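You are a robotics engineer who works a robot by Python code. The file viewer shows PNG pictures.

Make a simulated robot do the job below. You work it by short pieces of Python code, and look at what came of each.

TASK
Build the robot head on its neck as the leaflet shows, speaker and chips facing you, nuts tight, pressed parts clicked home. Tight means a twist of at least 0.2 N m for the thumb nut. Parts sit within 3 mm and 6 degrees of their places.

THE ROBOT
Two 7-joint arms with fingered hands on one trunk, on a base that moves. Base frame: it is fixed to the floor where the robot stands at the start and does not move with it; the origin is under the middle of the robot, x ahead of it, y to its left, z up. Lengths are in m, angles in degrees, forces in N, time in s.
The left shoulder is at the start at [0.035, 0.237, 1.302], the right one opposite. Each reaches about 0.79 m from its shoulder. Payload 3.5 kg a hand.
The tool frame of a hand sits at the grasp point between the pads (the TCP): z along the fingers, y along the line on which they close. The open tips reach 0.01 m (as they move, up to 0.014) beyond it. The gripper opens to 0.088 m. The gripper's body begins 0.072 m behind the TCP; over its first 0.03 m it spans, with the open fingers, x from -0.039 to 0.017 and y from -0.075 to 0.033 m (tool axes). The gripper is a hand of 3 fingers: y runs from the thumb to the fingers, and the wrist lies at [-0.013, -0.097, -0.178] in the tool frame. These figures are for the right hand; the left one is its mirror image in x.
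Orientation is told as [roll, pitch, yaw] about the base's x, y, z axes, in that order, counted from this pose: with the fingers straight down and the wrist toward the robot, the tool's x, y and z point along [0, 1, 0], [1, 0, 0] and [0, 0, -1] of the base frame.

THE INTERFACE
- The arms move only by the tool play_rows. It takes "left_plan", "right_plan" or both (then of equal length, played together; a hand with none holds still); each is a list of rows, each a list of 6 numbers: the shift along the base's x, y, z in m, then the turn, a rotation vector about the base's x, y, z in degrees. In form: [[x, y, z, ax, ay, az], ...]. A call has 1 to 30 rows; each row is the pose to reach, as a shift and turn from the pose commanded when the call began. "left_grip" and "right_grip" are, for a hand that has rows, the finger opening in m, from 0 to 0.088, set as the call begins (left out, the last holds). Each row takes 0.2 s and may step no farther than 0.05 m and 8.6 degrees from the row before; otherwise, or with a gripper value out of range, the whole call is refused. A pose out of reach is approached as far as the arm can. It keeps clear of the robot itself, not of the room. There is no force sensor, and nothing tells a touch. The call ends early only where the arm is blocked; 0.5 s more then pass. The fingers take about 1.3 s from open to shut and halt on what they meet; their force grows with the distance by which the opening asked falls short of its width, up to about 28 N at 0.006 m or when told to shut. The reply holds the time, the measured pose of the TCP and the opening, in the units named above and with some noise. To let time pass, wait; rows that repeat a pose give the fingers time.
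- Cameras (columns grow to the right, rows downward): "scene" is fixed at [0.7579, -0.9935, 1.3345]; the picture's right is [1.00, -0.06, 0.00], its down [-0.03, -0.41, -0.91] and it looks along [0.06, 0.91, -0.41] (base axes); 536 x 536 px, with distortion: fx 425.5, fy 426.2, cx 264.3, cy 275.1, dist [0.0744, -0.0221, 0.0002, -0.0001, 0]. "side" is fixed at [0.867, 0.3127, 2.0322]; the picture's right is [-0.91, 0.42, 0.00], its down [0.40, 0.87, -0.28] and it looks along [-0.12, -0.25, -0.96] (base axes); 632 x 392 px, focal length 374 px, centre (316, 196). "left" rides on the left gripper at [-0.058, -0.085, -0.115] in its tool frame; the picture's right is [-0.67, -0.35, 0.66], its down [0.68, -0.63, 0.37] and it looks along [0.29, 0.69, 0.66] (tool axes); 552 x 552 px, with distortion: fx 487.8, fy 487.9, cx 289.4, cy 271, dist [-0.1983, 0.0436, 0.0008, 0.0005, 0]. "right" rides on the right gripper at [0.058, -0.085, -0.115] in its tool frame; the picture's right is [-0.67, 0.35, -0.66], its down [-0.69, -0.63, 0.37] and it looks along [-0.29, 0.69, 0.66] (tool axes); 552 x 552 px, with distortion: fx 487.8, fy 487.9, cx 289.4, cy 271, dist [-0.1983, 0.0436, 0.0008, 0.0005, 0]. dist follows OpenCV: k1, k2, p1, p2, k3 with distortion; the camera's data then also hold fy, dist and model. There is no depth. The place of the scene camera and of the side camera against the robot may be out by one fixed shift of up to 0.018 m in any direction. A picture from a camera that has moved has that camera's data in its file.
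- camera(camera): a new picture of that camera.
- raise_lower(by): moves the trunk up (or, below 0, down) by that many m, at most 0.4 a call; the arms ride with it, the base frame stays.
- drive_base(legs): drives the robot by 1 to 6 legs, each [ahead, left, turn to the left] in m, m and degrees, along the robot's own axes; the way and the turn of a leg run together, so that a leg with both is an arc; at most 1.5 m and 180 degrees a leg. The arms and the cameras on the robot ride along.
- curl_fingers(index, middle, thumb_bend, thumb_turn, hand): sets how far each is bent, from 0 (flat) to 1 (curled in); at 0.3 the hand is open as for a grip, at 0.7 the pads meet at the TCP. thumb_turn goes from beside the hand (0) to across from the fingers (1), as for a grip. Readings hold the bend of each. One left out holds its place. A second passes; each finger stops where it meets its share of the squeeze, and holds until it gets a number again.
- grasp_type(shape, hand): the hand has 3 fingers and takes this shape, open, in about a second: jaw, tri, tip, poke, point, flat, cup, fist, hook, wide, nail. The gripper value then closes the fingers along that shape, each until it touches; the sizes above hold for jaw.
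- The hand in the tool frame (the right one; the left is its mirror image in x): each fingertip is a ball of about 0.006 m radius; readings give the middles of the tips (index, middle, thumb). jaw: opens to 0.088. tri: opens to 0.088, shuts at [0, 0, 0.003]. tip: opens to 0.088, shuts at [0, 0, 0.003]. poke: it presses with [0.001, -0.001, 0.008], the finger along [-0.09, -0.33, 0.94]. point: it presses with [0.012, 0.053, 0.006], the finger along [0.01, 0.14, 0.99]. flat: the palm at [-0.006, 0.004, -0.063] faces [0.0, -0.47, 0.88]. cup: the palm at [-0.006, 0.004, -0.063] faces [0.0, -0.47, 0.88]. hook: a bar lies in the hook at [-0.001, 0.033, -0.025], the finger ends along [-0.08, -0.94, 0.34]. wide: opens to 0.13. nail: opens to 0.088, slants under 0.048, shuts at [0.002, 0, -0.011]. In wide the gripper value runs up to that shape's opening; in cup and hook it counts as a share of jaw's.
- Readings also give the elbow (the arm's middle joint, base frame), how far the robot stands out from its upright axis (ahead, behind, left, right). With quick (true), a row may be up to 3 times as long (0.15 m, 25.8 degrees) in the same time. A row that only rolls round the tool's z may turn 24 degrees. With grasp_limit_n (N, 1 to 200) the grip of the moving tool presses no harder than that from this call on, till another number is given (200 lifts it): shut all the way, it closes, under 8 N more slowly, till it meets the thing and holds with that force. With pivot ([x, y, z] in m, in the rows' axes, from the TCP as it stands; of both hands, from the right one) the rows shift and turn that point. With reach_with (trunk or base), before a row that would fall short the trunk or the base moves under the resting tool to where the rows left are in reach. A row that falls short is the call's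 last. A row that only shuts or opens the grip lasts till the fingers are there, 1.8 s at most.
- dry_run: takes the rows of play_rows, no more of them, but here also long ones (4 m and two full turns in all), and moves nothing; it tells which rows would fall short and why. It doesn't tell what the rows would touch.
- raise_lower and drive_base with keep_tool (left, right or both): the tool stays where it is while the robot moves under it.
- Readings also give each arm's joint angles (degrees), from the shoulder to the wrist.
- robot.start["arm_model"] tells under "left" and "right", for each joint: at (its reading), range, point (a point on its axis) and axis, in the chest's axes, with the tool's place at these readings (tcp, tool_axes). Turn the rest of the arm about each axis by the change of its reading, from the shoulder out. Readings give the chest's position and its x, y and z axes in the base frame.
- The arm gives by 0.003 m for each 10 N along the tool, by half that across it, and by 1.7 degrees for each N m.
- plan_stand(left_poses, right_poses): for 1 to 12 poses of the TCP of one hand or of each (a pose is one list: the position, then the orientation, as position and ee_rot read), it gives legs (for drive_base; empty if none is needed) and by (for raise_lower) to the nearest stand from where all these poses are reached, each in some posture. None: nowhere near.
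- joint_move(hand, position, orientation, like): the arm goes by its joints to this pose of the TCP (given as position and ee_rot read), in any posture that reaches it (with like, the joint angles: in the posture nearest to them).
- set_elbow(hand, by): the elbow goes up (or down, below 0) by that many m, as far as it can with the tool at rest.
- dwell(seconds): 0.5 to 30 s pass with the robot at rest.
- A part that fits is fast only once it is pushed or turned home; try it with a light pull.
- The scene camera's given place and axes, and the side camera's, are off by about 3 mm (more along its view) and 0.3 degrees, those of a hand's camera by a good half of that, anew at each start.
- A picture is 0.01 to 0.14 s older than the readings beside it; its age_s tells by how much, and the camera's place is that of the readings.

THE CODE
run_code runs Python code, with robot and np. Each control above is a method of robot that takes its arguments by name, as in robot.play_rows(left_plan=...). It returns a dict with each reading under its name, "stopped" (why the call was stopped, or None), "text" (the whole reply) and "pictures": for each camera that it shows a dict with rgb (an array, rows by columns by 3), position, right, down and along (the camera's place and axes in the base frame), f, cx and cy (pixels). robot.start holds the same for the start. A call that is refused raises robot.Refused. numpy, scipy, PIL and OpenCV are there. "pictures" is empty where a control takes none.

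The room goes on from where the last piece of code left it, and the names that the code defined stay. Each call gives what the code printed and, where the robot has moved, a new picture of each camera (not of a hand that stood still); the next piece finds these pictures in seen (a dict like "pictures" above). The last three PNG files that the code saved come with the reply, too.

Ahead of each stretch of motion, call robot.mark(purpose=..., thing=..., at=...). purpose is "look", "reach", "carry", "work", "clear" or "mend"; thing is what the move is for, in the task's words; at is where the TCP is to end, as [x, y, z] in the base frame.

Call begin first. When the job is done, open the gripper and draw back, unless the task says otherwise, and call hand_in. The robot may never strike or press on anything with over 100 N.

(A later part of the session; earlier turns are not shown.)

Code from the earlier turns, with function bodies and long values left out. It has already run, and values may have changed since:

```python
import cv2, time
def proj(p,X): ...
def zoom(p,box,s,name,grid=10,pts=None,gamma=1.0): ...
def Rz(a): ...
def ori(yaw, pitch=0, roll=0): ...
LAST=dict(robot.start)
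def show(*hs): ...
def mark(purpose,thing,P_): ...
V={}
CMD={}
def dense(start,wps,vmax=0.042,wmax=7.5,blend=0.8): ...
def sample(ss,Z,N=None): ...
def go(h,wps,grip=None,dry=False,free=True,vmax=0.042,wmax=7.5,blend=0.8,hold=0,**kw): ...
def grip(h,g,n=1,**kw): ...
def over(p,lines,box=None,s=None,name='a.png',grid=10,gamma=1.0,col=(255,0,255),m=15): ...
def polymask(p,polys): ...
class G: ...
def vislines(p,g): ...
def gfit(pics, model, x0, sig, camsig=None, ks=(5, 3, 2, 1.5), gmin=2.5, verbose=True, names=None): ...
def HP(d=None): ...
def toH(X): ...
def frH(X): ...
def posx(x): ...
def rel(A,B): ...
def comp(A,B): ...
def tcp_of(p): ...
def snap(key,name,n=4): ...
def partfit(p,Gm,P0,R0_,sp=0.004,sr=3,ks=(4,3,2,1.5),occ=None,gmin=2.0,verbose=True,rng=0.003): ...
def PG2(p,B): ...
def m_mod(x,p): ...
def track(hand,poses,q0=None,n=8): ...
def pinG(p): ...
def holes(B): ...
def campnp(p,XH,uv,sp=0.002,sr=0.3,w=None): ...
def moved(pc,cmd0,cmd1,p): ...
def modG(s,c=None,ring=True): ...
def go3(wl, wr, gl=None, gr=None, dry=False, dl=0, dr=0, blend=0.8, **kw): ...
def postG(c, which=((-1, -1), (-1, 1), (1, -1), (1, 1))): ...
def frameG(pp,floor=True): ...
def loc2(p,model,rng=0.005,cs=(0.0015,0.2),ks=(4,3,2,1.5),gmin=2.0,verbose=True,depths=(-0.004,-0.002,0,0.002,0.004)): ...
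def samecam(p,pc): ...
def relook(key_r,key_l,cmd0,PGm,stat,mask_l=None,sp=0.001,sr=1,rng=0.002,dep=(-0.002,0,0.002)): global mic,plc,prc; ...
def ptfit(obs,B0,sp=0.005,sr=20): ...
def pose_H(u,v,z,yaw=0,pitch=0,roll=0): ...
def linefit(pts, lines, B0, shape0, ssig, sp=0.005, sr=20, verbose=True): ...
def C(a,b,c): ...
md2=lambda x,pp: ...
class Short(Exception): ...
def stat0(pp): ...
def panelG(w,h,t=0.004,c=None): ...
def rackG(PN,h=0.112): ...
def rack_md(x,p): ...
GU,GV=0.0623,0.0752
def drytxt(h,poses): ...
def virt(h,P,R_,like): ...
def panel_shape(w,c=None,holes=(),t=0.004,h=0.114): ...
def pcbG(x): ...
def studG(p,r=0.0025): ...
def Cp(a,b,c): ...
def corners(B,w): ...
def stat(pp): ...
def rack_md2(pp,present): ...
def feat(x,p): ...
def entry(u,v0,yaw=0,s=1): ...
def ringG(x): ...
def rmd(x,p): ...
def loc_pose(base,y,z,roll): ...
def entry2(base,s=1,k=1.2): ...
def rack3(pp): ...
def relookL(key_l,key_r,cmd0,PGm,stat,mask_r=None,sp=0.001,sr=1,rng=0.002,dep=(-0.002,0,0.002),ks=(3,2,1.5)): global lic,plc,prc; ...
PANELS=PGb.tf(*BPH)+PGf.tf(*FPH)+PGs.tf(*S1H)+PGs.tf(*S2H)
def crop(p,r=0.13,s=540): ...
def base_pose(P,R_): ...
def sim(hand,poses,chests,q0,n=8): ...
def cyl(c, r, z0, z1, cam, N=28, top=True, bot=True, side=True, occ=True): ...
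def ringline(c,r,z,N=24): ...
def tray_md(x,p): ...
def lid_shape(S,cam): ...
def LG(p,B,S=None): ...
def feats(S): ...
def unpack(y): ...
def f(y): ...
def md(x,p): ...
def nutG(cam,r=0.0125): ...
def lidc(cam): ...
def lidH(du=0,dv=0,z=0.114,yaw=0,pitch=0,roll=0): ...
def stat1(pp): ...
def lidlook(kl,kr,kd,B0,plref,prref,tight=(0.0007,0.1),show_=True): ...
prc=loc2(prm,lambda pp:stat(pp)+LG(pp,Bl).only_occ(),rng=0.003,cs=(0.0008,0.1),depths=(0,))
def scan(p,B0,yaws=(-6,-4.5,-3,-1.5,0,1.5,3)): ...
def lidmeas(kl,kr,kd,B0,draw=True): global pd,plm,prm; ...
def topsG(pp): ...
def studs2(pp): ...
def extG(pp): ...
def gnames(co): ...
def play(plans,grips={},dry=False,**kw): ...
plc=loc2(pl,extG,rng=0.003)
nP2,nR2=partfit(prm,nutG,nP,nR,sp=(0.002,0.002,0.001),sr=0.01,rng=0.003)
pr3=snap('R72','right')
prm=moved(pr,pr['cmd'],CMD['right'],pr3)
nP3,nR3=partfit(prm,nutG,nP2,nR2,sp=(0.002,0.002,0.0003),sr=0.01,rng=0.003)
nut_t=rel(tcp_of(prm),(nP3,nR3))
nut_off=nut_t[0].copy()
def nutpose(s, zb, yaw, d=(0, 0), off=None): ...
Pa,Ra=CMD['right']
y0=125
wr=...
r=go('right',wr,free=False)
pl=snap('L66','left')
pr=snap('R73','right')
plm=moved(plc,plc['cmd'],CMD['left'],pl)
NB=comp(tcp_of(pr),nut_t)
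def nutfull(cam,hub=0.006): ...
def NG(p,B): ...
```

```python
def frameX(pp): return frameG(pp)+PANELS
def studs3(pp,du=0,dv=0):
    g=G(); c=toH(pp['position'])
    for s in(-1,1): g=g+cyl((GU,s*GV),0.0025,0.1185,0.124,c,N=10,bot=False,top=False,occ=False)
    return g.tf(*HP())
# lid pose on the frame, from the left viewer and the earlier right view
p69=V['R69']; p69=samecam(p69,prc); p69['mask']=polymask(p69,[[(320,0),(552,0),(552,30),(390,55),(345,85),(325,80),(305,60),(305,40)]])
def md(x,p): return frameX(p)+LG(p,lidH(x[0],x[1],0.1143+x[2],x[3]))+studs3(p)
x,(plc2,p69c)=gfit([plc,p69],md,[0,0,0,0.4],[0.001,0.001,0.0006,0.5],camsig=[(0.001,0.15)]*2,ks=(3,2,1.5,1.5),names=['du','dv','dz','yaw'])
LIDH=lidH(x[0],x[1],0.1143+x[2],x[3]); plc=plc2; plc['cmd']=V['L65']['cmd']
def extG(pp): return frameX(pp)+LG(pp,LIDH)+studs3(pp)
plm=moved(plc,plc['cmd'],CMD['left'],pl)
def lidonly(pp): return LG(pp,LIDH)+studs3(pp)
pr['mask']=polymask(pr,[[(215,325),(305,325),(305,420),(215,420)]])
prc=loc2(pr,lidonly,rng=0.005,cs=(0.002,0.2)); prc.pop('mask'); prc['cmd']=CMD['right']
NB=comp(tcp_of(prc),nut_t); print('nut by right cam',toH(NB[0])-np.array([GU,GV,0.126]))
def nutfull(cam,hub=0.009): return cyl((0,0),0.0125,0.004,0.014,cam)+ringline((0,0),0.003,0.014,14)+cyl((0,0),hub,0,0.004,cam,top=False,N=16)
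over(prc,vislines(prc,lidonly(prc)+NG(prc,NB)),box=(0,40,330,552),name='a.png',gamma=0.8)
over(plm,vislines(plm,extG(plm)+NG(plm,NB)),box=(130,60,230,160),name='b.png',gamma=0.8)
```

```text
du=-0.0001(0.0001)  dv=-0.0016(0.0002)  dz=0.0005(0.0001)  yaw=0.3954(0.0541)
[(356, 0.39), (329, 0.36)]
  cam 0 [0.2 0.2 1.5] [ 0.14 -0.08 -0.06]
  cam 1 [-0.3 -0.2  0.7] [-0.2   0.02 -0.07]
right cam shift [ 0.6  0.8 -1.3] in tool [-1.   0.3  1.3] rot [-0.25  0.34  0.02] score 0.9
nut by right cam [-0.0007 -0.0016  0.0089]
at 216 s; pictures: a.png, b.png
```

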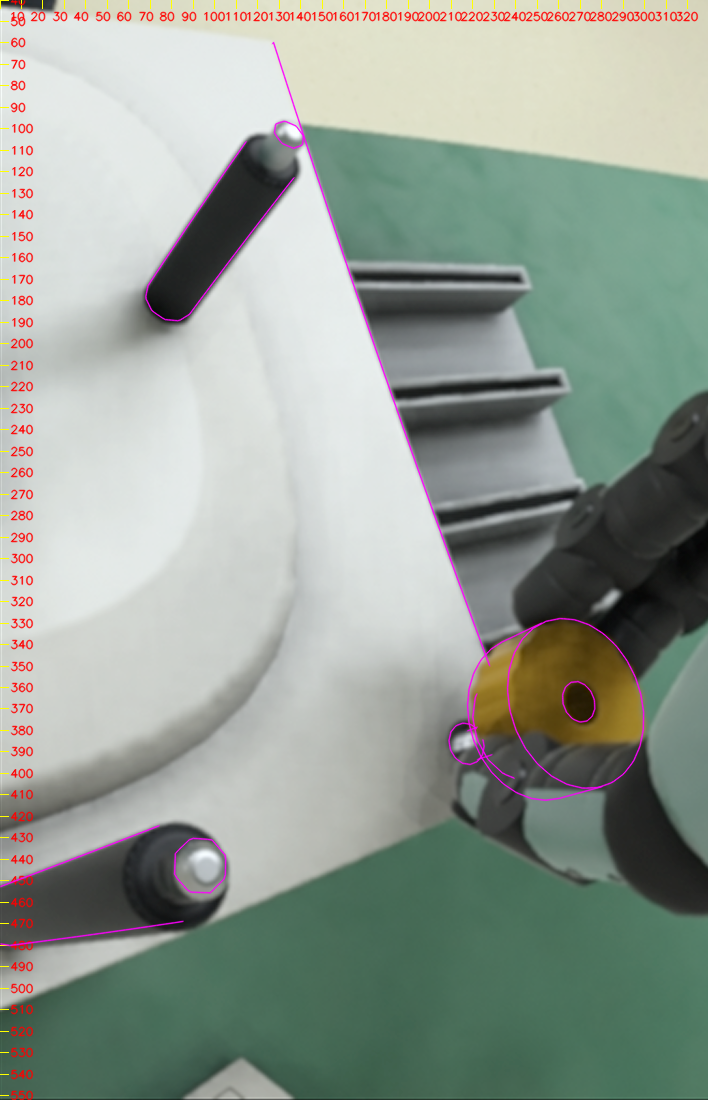

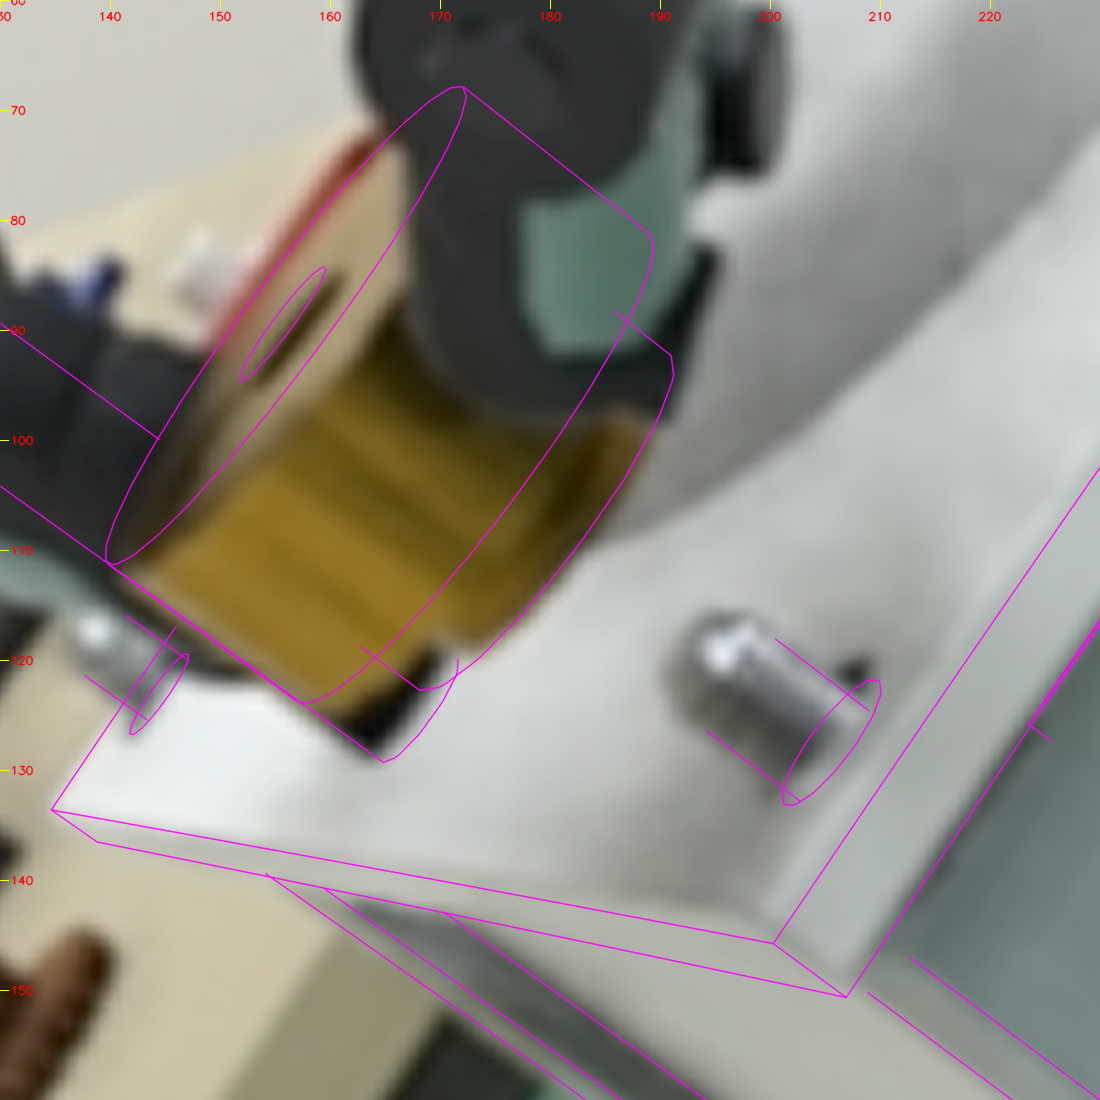

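```python
plm['mask']=polymask(plm,[[(160,40),(205,40),(198,85),(192,99),(178,101),(168,94),(164,72)],[(100,70),(150,88),(149,100),(142,112),(152,121),(130,125),(100,120)]])
def md(x,p):
    B=(NB[0]+x[:3],posx(x)[1]@NB[1]); c=(p['position']-B[0])@B[1]
    return (cyl((0,0),0.0125,x[7],0.014,c)+ringline((0,0),0.003,0.014,14)+cyl((0,0),x[6],x[8],x[7],c,top=False,N=16)).tf(*B)
x,_=gfit([plm,prc],md,[0,0,-0.0008,0,0,0,0.008,0.004,0.0],[0.001,0.001,0.001,1.5,1.5,0,0.001,0.0007,0.0007],ks=(2,1.5,1.5),names='u v z rx ry rz hub hz0 hb'.split())
NB2=(NB[0]+x[:3],posx(x)[1]@NB[1]); print(toH(NB2[0])-np.array([GU,GV,0.126]),NB2[1][:,2], rel(tcp_of(prc),NB2)[0]*1000)
over(plm,vislines(plm,extG(plm)+md(x,plm)),box=(130,60,230,160),name='b.png',gamma=0.8)
over(prc,vislines(prc,lidonly(prc)+md(x,prc))+[frH([GU,GV,0.1185])[None]],box=(195,360,245,410),name='a.png',gamma=0.7,s=20)
zoom(prc,(195,360,245,410),20,'c.png',gamma=0.7)
```

```text
u=0.0003(0.0001)  v=0.0005(0.0002)  z=-0.0006(0.0001)  rx=-1.6206(0.5062)  ry=0.3081(0.5256)  hub=0.0072(0.0002)  hz0=0.0040(0.0001)  hb=0.0003(0.0001)
[(38, 0.24), (21, 0.28)]
[-0.0004 -0.0011  0.0083] [0.0011 0.019  0.9998] [-1.3783  0.9148 13.3833]
at 216 s; pictures: b.png, a.png, c.png
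```

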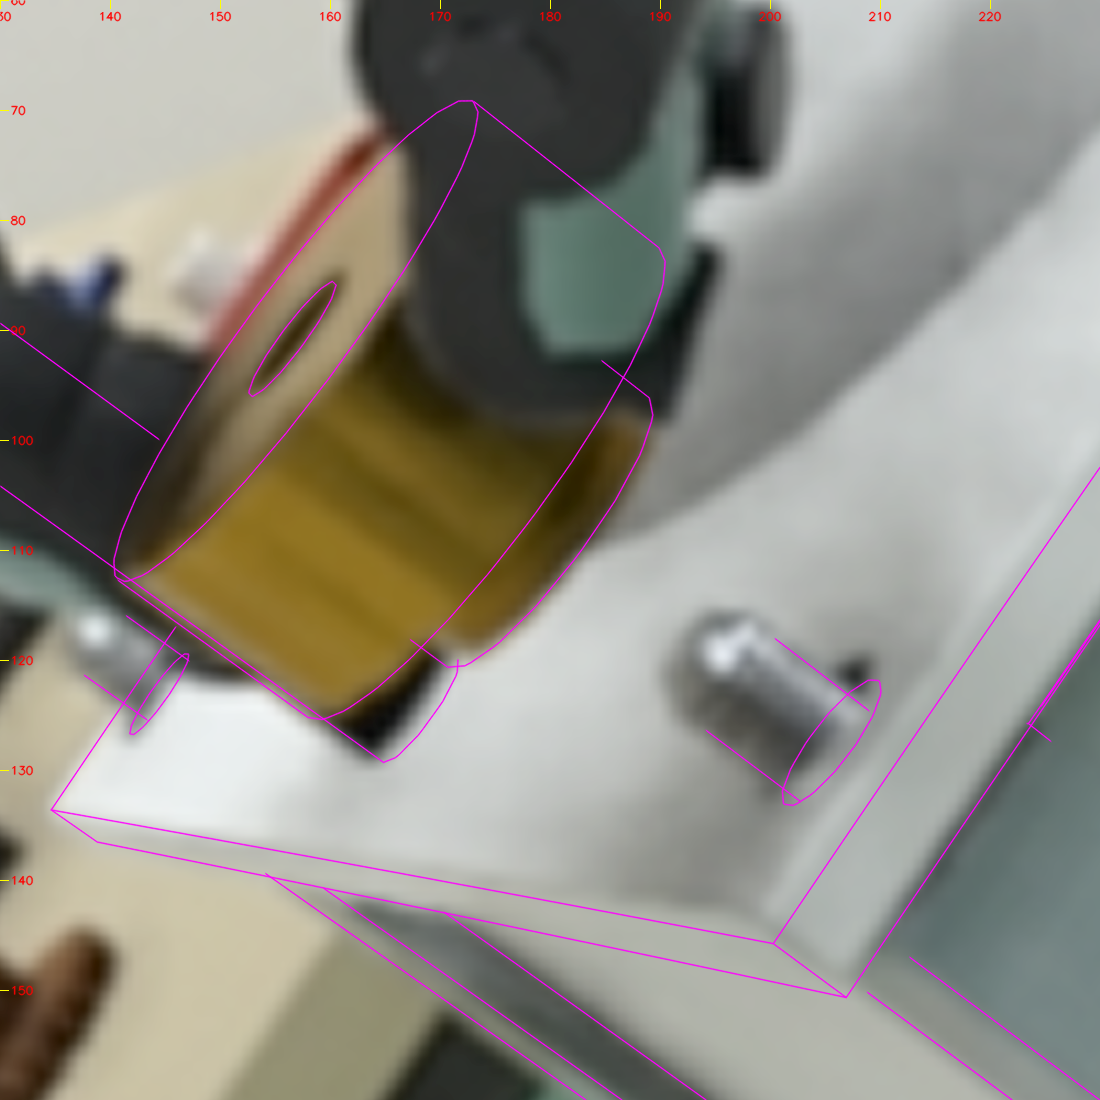

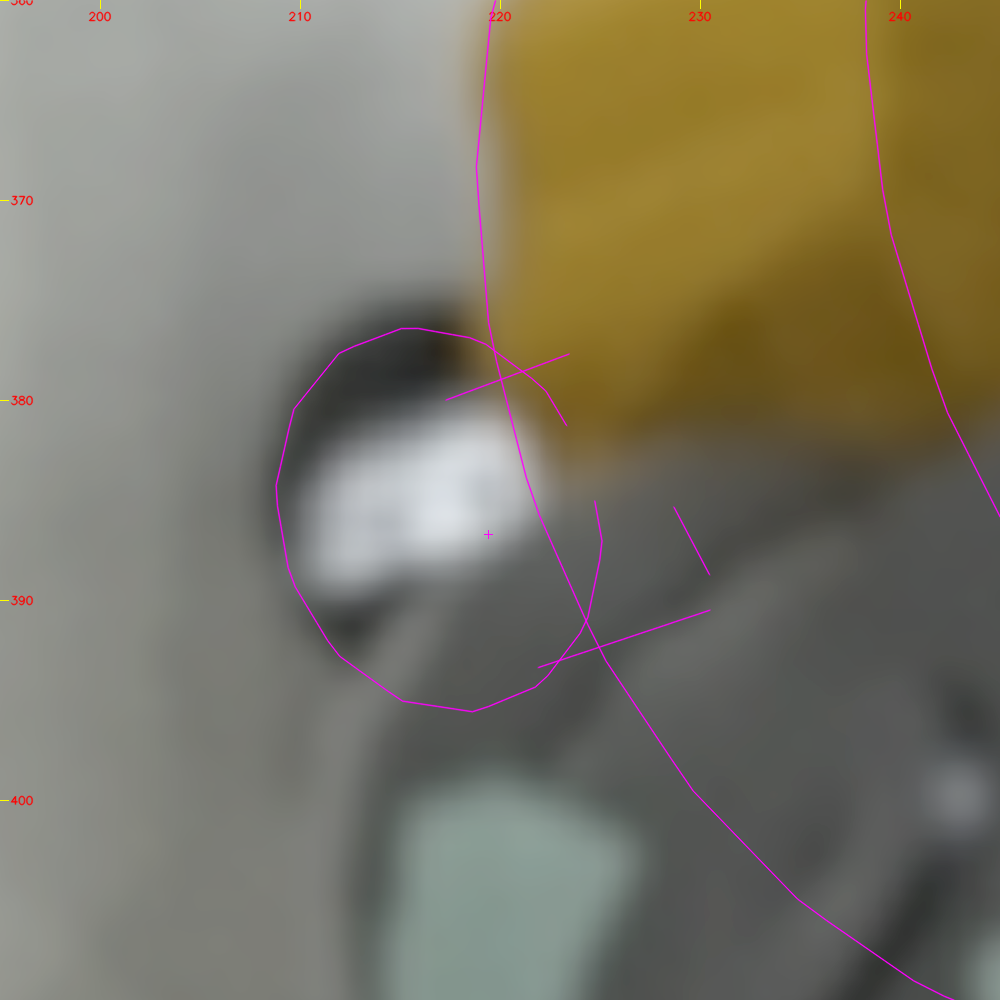

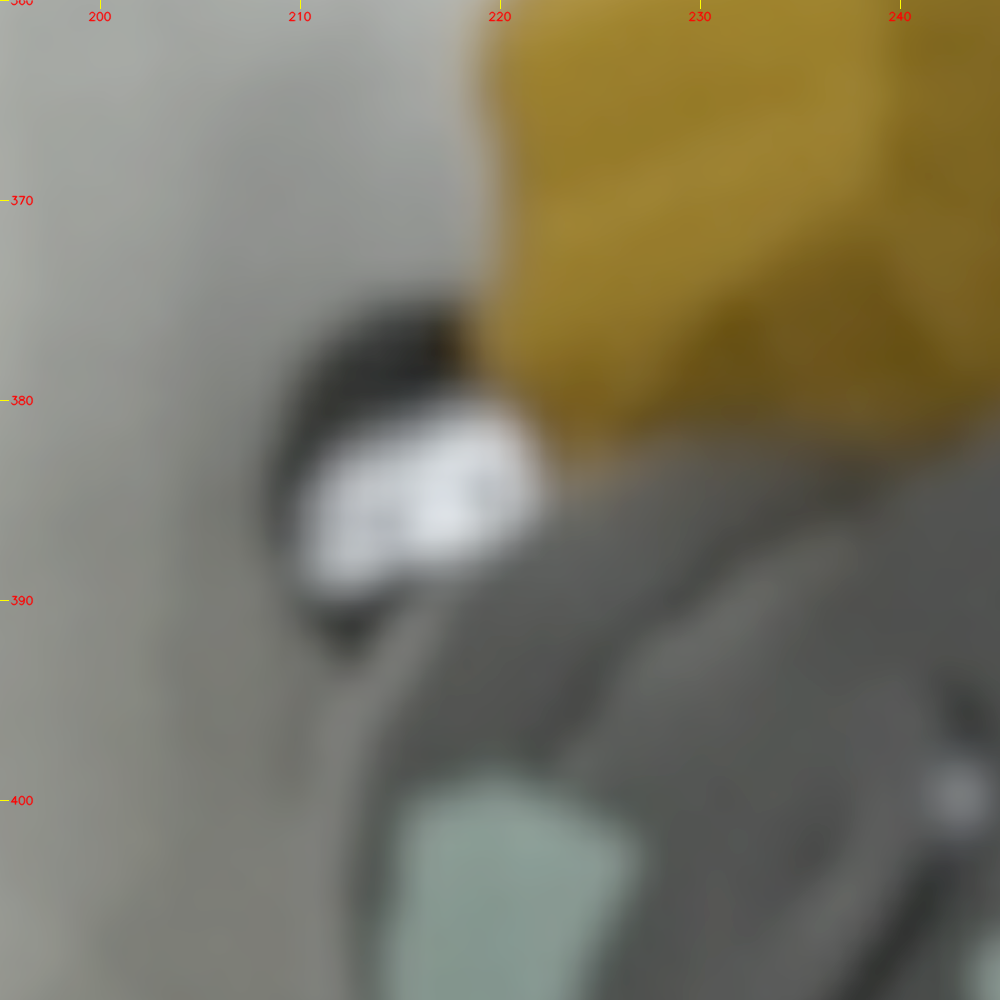

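```python
nut_t=rel(tcp_of(prc),NB2); nut_off=nut_t[0].copy()
def nutfull(cam): return cyl((0,0),0.0125,0.004,0.014,cam)+ringline((0,0),0.003,0.014,14)+cyl((0,0),0.0072,0.0003,0.004,cam,top=False,N=16)
Pa,Ra=CMD['right']; du=HP()[1]@np.array([0.0004,0,0])
wr=[(Pa+du+np.array([0,0,-0.006]),Ra,0.003),(Pa+du+np.array([0,0,-0.0100]),Ra,0.0015)]
r=go('right',wr,free=False,hold=1,blend=0); print(LAST['right_fingertips'])
pl=snap('L67','left'); pr=snap('R74','right')
plm=moved(plc,plc['cmd'],CMD['left'],pl); prm=moved(prc,prc['cmd'],CMD['right'],pr)
NB=comp(tcp_of(prm),nut_t); print(toH(NB[0])-np.array([GU,GV,0.126]))
over(prm,vislines(prm,lidonly(prm)+NG(prm,NB)),box=(0,40,330,552),name='a.png',gamma=0.8)
over(plm,vislines(plm,extG(plm)+NG(plm,NB)),box=(140,60,240,160),name='b.png',gamma=0.8)
```

```text
right 8 rows; at [ 0.7161 -0.1169  0.9757] ypr [124.7  -0.2   0.2] err mm [-1.7 -1.8  3.4] open 0.0173 t 217.4
[[0.0075, 0.0139, 0.0032], [-0.0068, 0.0172, 0.0041], [0.0014, -0.0156, 0.0027]]
[ 0.     -0.0011 -0.0017]
at 217 s; pictures: scene, right, side, a.png, b.png
```

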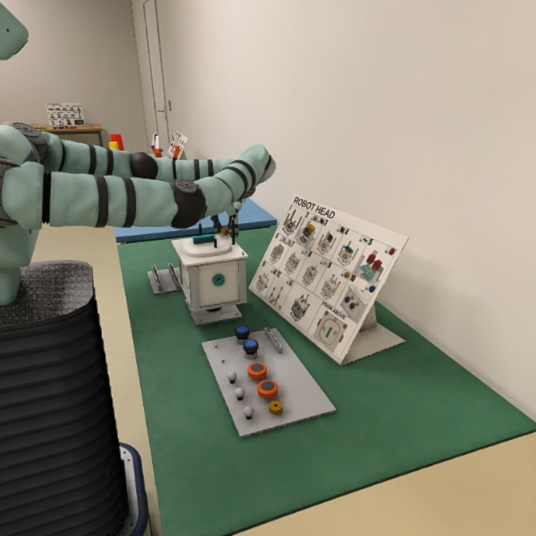

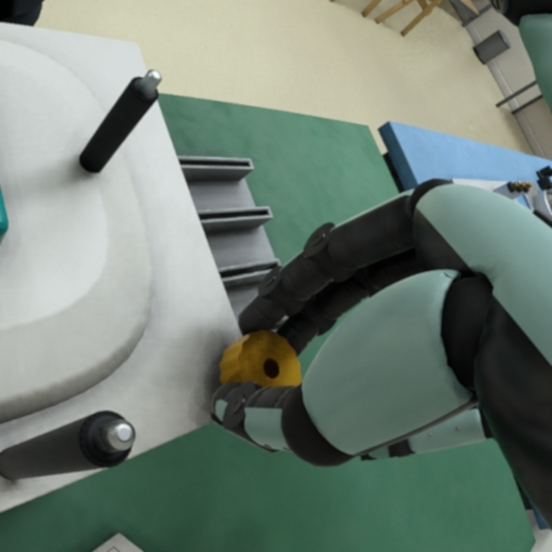

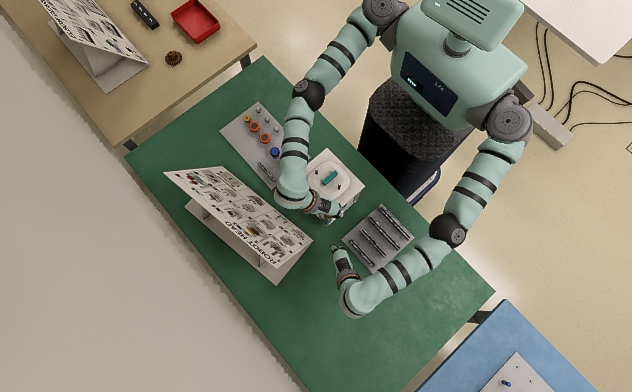

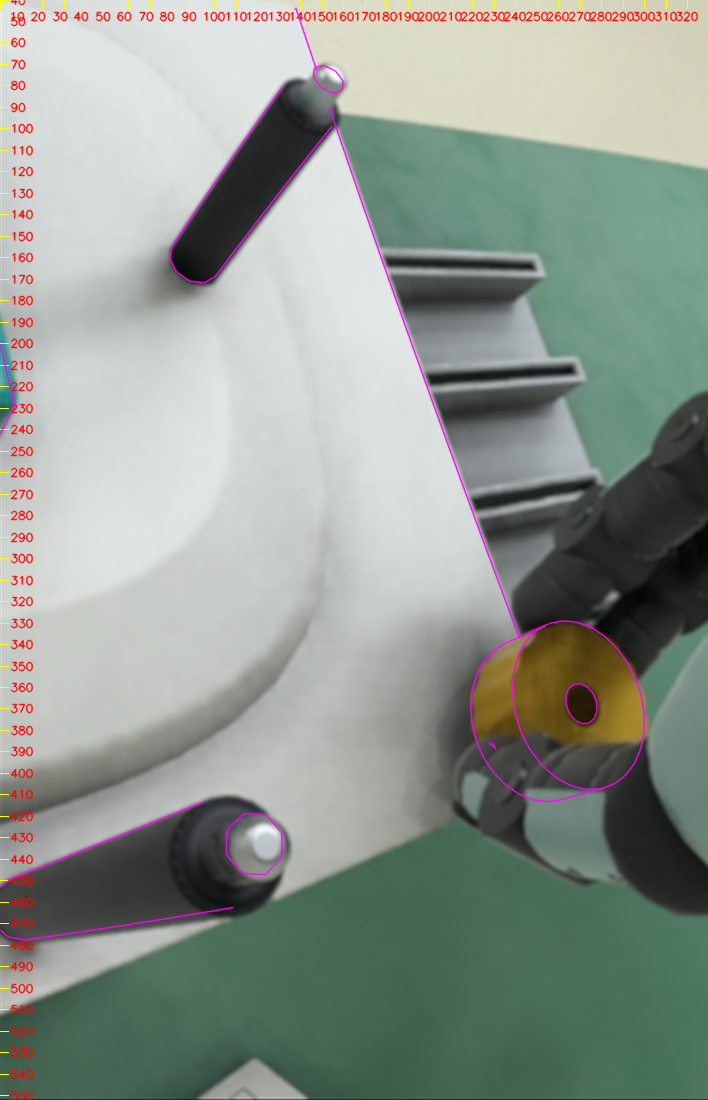

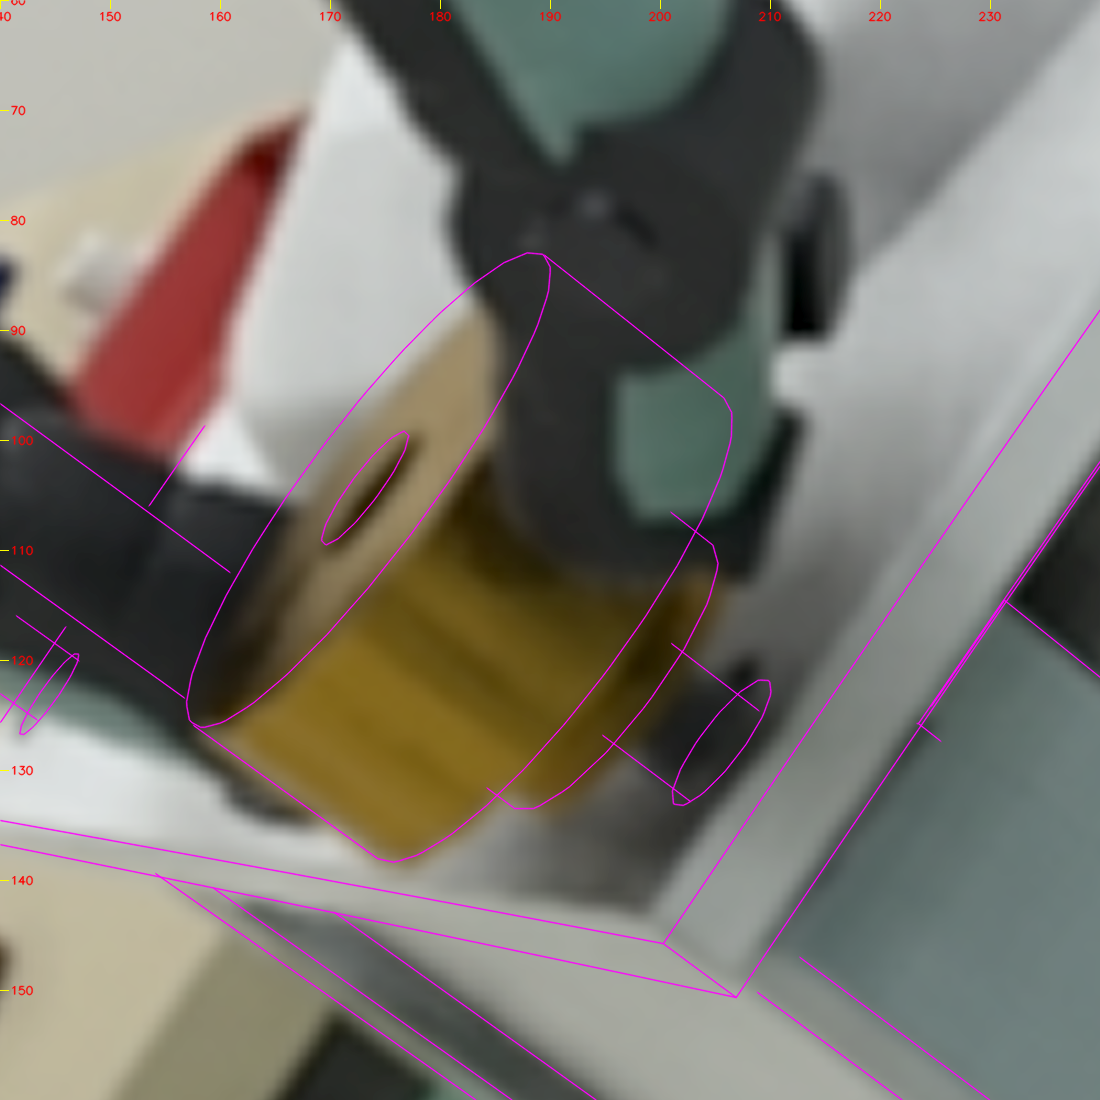

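```python
def nutleft(key,B0,masks=None,box=(140,60,240,160),name='b.png',sp=(0.0006,0.0003,0.002)):
    pl=snap(key,'left'); plm=moved(plc,plc['cmd'],CMD['left'],pl)
    if masks is not None: plm['mask']=polymask(plm,masks)
    else:
        # keep only edges next to brass colour
        im=plm['rgb'].astype(float); br=((im[...,0]-im[...,2])>25)&(im[...,0]>im[...,1]); 
        plm['mask']=~(cv2.dilate(br.astype(np.uint8),np.ones((5,5),np.uint8))>0)
    B=partfit(plm,nutfull,*B0,sp=sp,sr=(1,1,0.01),ks=(3,2,1.5),rng=0,verbose=False)
    over(plm,vislines(plm,extG(plm)+NG(plm,B)),box=box,name=name,gamma=0.8)
    print(key,'nut in H mm',(toH(B[0])*1000).round(2),'axis',B[1][:,2].round(3)); return B
NBl=nutleft('L67b',NB,name='a.png')
Pa,Ra=CMD['right']
mark('work','thumb nut',Pa)
r=go('right',[(Pa+np.array([0,0,-0.0015]),Ra,0.001)],free=False,hold=1,blend=0); print(LAST['right_fingertips'])
NBl=nutleft('L68',(NBl[0]-np.array([0,0,0.0008]),NBl[1]))
```

```text
L67b nut in H mm [ 62.32  74.09 123.79] axis [-0.018  0.008  1.   ]
right 4 rows; at [ 0.7163 -0.1162  0.9747] ypr [124.7  -0.2   0.1] err mm [-1.5 -1.1  3.9] open 0.0174 t 218.3
[[0.0075, 0.0139, 0.0032], [-0.0064, 0.016, 0.0036], [0.0014, -0.0156, 0.0027]]
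L68 nut in H mm [ 62.11  74.06 123.48] axis [-0.01   0.005  1.   ]
at 218 s; pictures: scene, side, a.png, b.png
```

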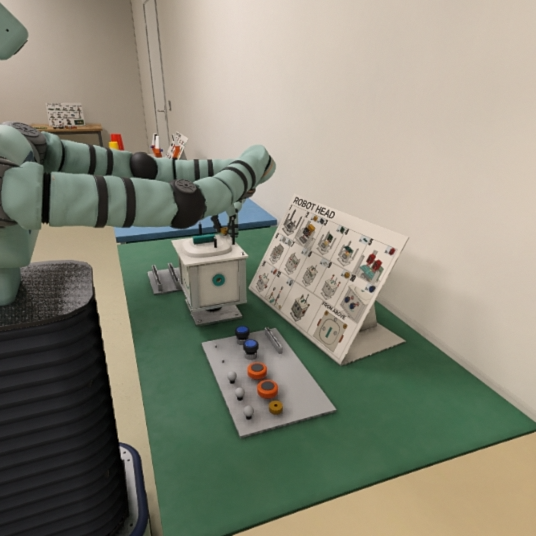

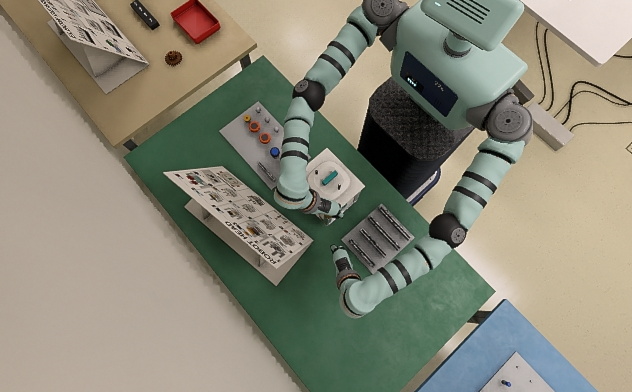

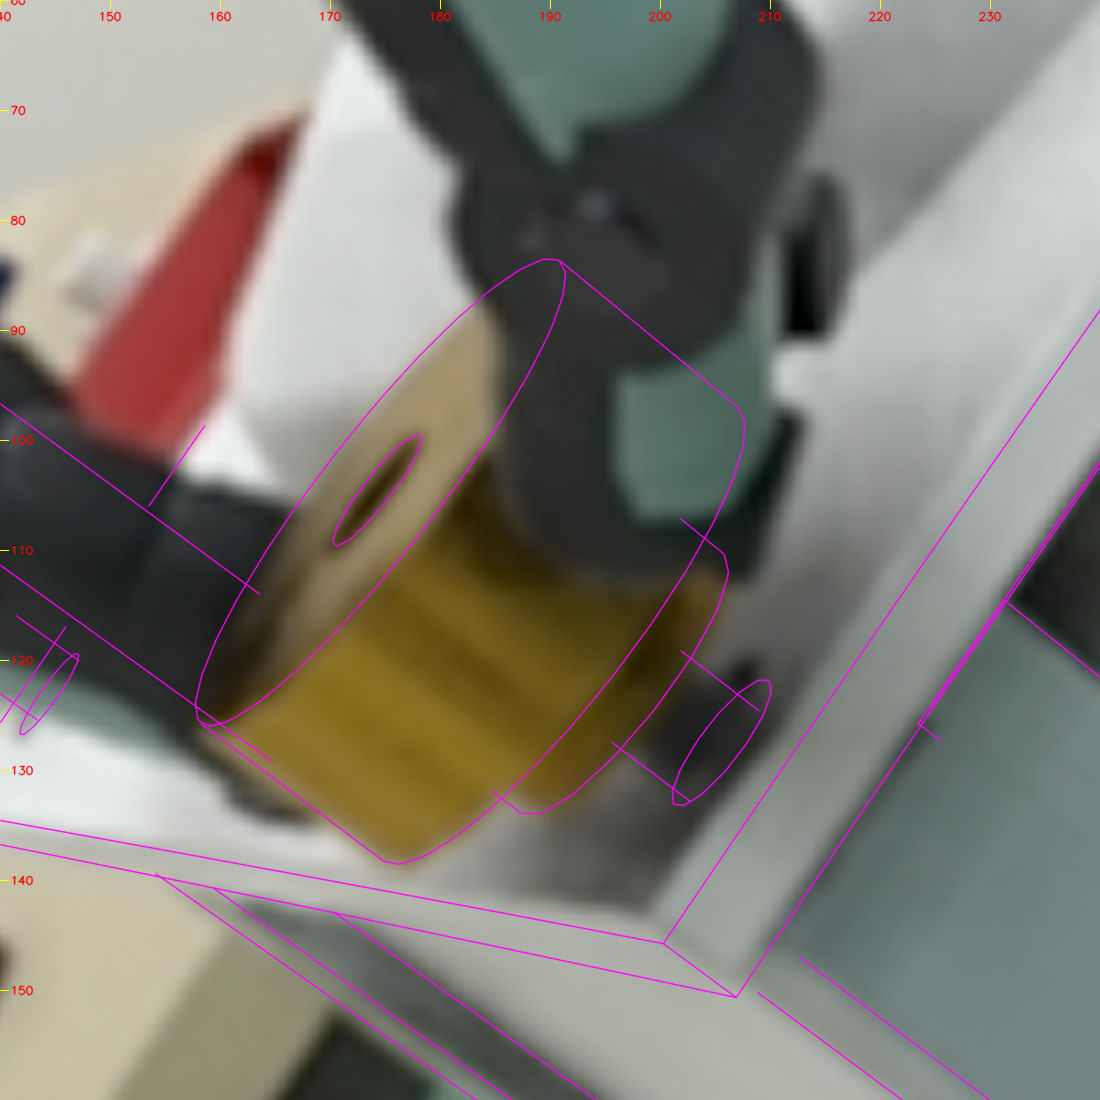

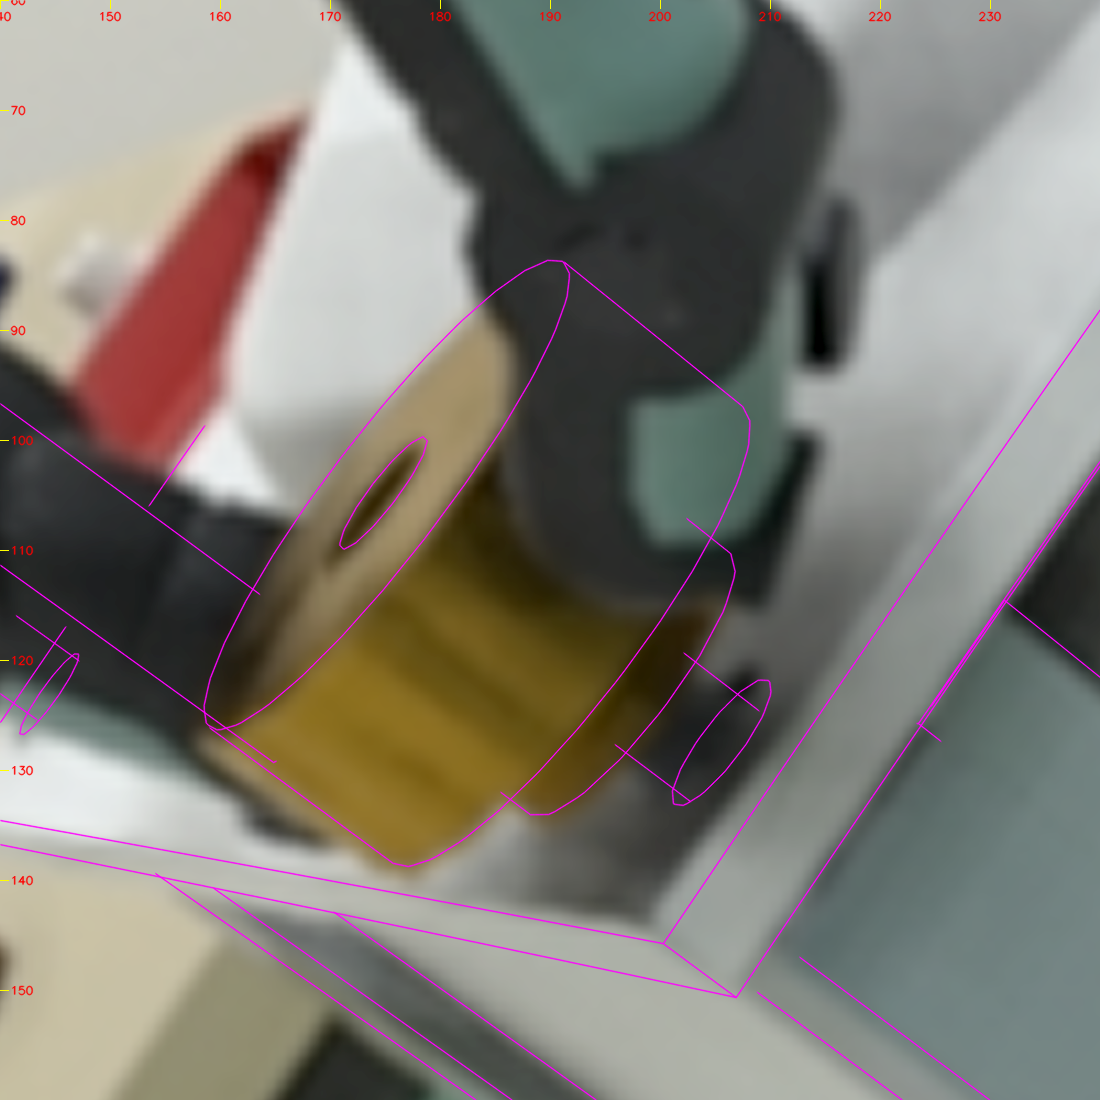

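```python
def rollposes(T0,axis_pt,dyaw,dz,step):
    n=int(np.ceil(abs(dyaw)/step)); out=[]
    for i in range(1,n+1):
        Rr=Rz(dyaw*i/n); out.append((axis_pt+Rr@(T0[0]-axis_pt)+np.array([0,0,dz*i/n]),Rr@T0[1]))
    return out
Pa,Ra=CMD['right']; ax=Pa+Ra@nut_off
ps=rollposes(CMD['right'],ax,-175,-0.0006,8.4)
r=play({'right':ps},dry=True); assert 'every row' in r['text']
r=play({'right':ps}); show('right'); print(LAST['right_fingertips'])
NBl=nutleft('L69',(NBl[0]-np.array([0,0,0.0005]),NBl[1]))
pr=snap('R75','right'); zoom(pr,(180,270,350,450),5,'a.png',gamma=0.7)
```

```text
every row is in reach
right fingertips at the last pose, as now bent (base frame): [[0.737, 0.094, 0.969], [0.73, 0.08, 0.968], [0.709, 0.104, 0.969]]
right [ 0.7186 -0.1122  0.9729] ypr [-50.    0.3   0.3] open 0.0164 q [104.2, 8.1, -85.3, 65.2, 115.7, -127.8, 172.7] elb [ 0.552 -0.319  1.206]
t 223.0 base [ 0.1956 -0.1847] 0.6 chest [ 0.2083 -0.1824  1.1695]
[[0.0075, 0.0139, 0.0032], [-0.0064, 0.016, 0.0036], [0.0014, -0.0165, 0.0032]]
L69 nut in H mm [ 61.48  74.04 123.71] axis [-0.007  0.004  1.   ]
at 223 s; pictures: scene, right, side, b.png, a.png
```

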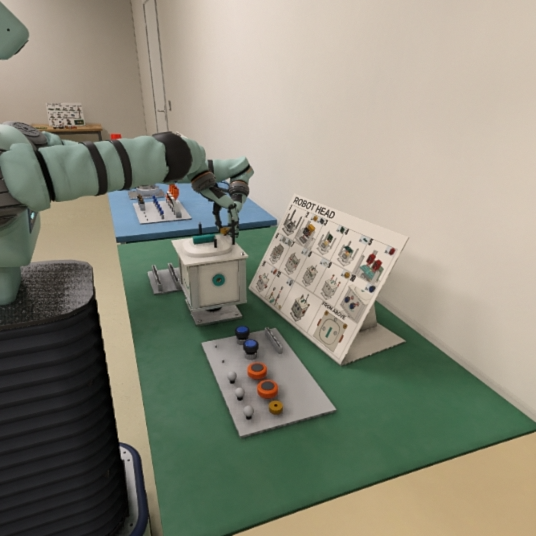

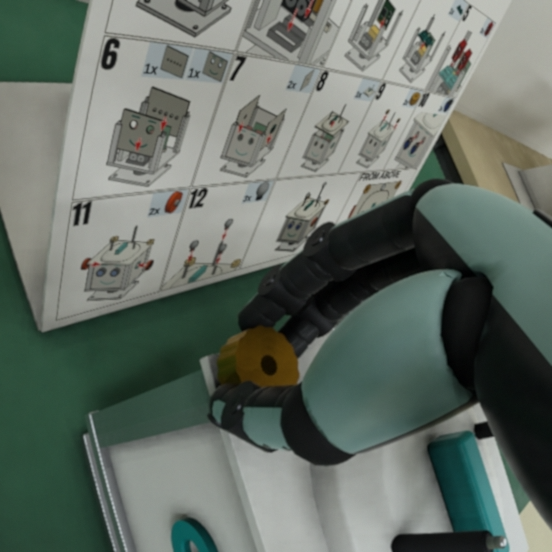

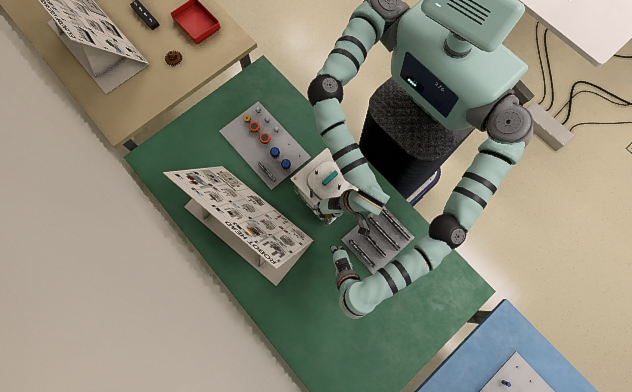

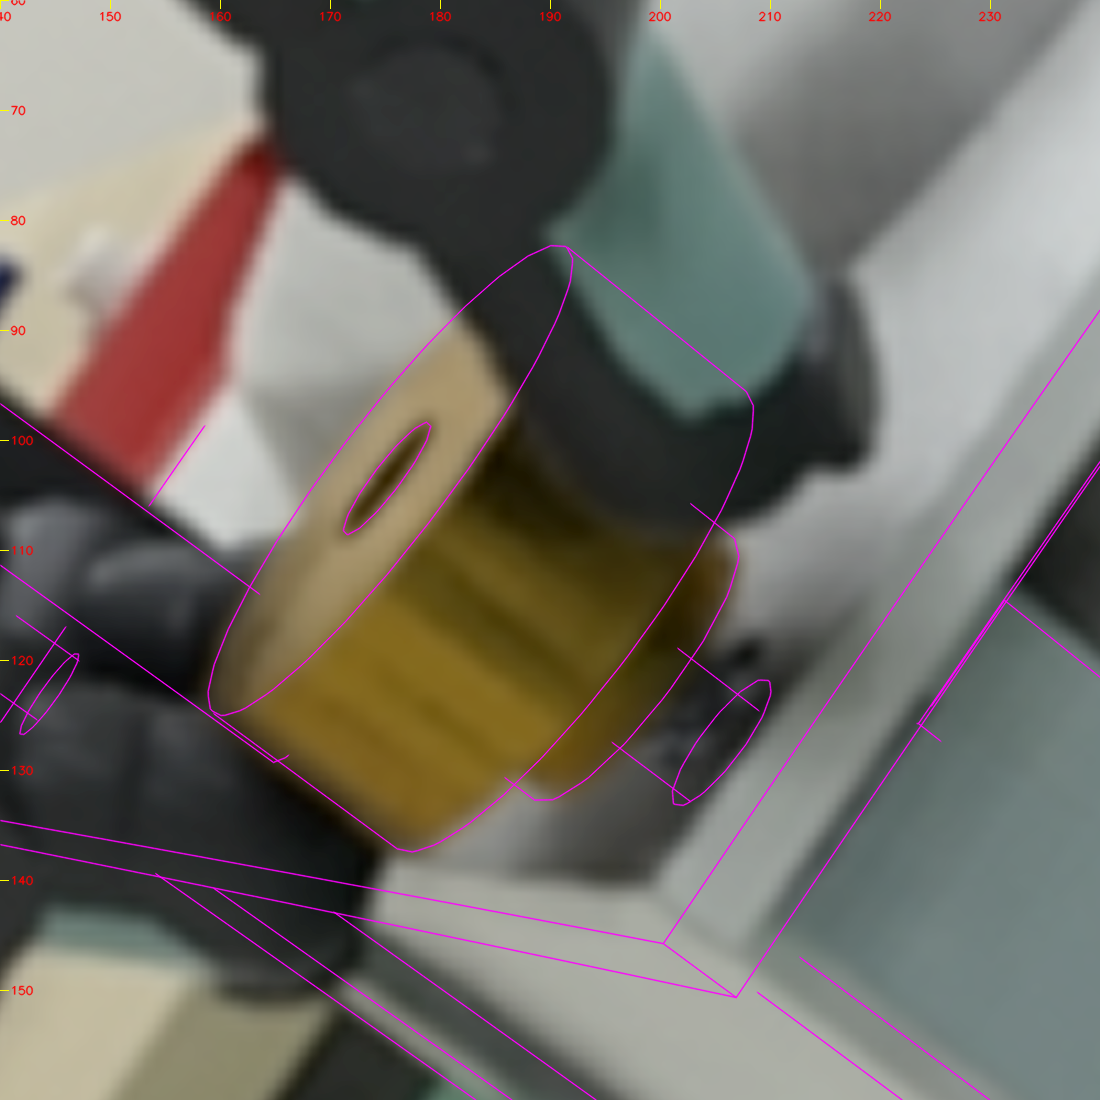

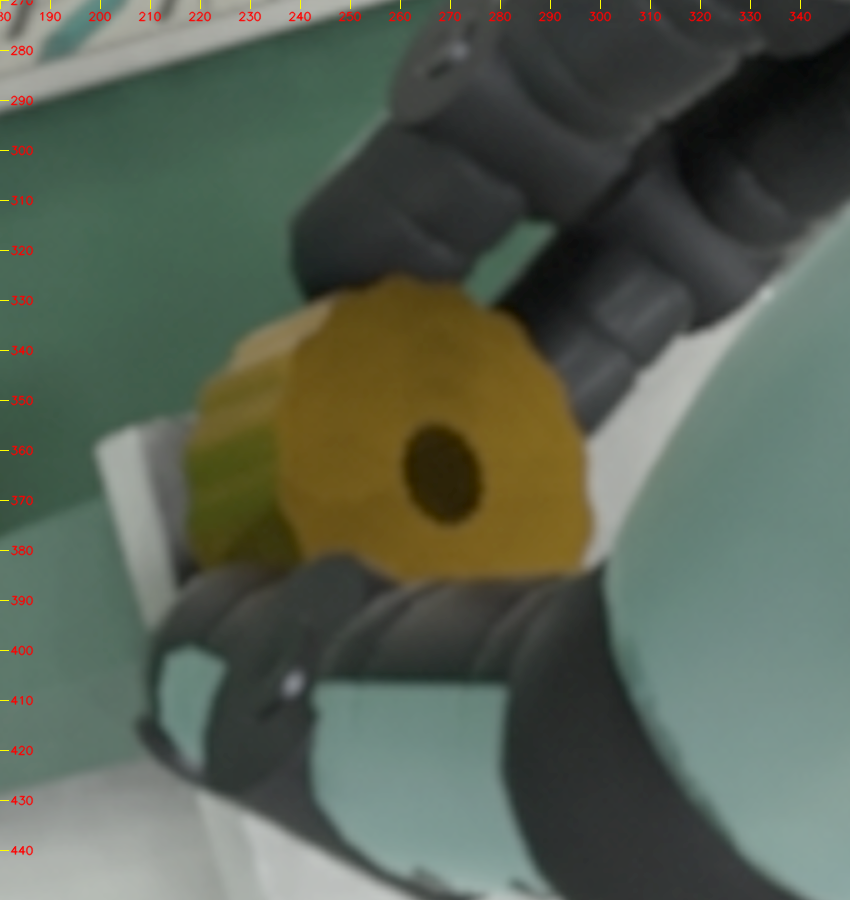

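```python
def nutleft(key,B0,box=(140,60,240,160),name='b.png',sp=(0.0006,0.0003,0.002),fresh=True):
    pl=snap(key,'left') if fresh else dict(V[key]); plm=moved(plc,plc['cmd'],CMD['left'],pl)
    c=proj(plm,B0[0][None])[0]
    plm['mask']=polymask(plm,[[(0,0),(c[0]+30,0),(c[0]+30,c[1]-10),(c[0],c[1]+12),(c[0]-40,c[1]+40),(0,c[1]+40)]])
    plm=loc2(plm,extG,rng=0.002,cs=(0.001,0.15),depths=(0,),verbose=False)
    im=plm['rgb'].astype(float); br=((im[...,0]-im[...,2])>25)&(im[...,0]>im[...,1])
    plm['mask']=~(cv2.dilate(br.astype(np.uint8),np.ones((5,5),np.uint8))>0)
    B=partfit(plm,nutfull,*B0,sp=sp,sr=(1,1,0.01),ks=(3,2,1.5),rng=0,verbose=False)
    if name: over(plm,vislines(plm,extG(plm)+NG(plm,B)),box=box,name=name,gamma=0.8)
    print(key,'nut in H mm',(toH(B[0])*1000).round(2),'axis',B[1][:,2].round(3)); return B
for k in('L67','L68'): _=nutleft(k,NBl,name='a.png',fresh=False)
NBl=nutleft('L69',NBl,fresh=False)
```

```text
L67 nut in H mm [ 61.61  74.06 123.52] axis [-0.006  0.004  1.   ]
L68 nut in H mm [ 61.56  74.03 123.51] axis [-0.004  0.005  1.   ]
L69 nut in H mm [ 62.13  74.01 123.05] axis [-0.004  0.005  1.   ]
at 223 s; pictures: a.png, b.png
```

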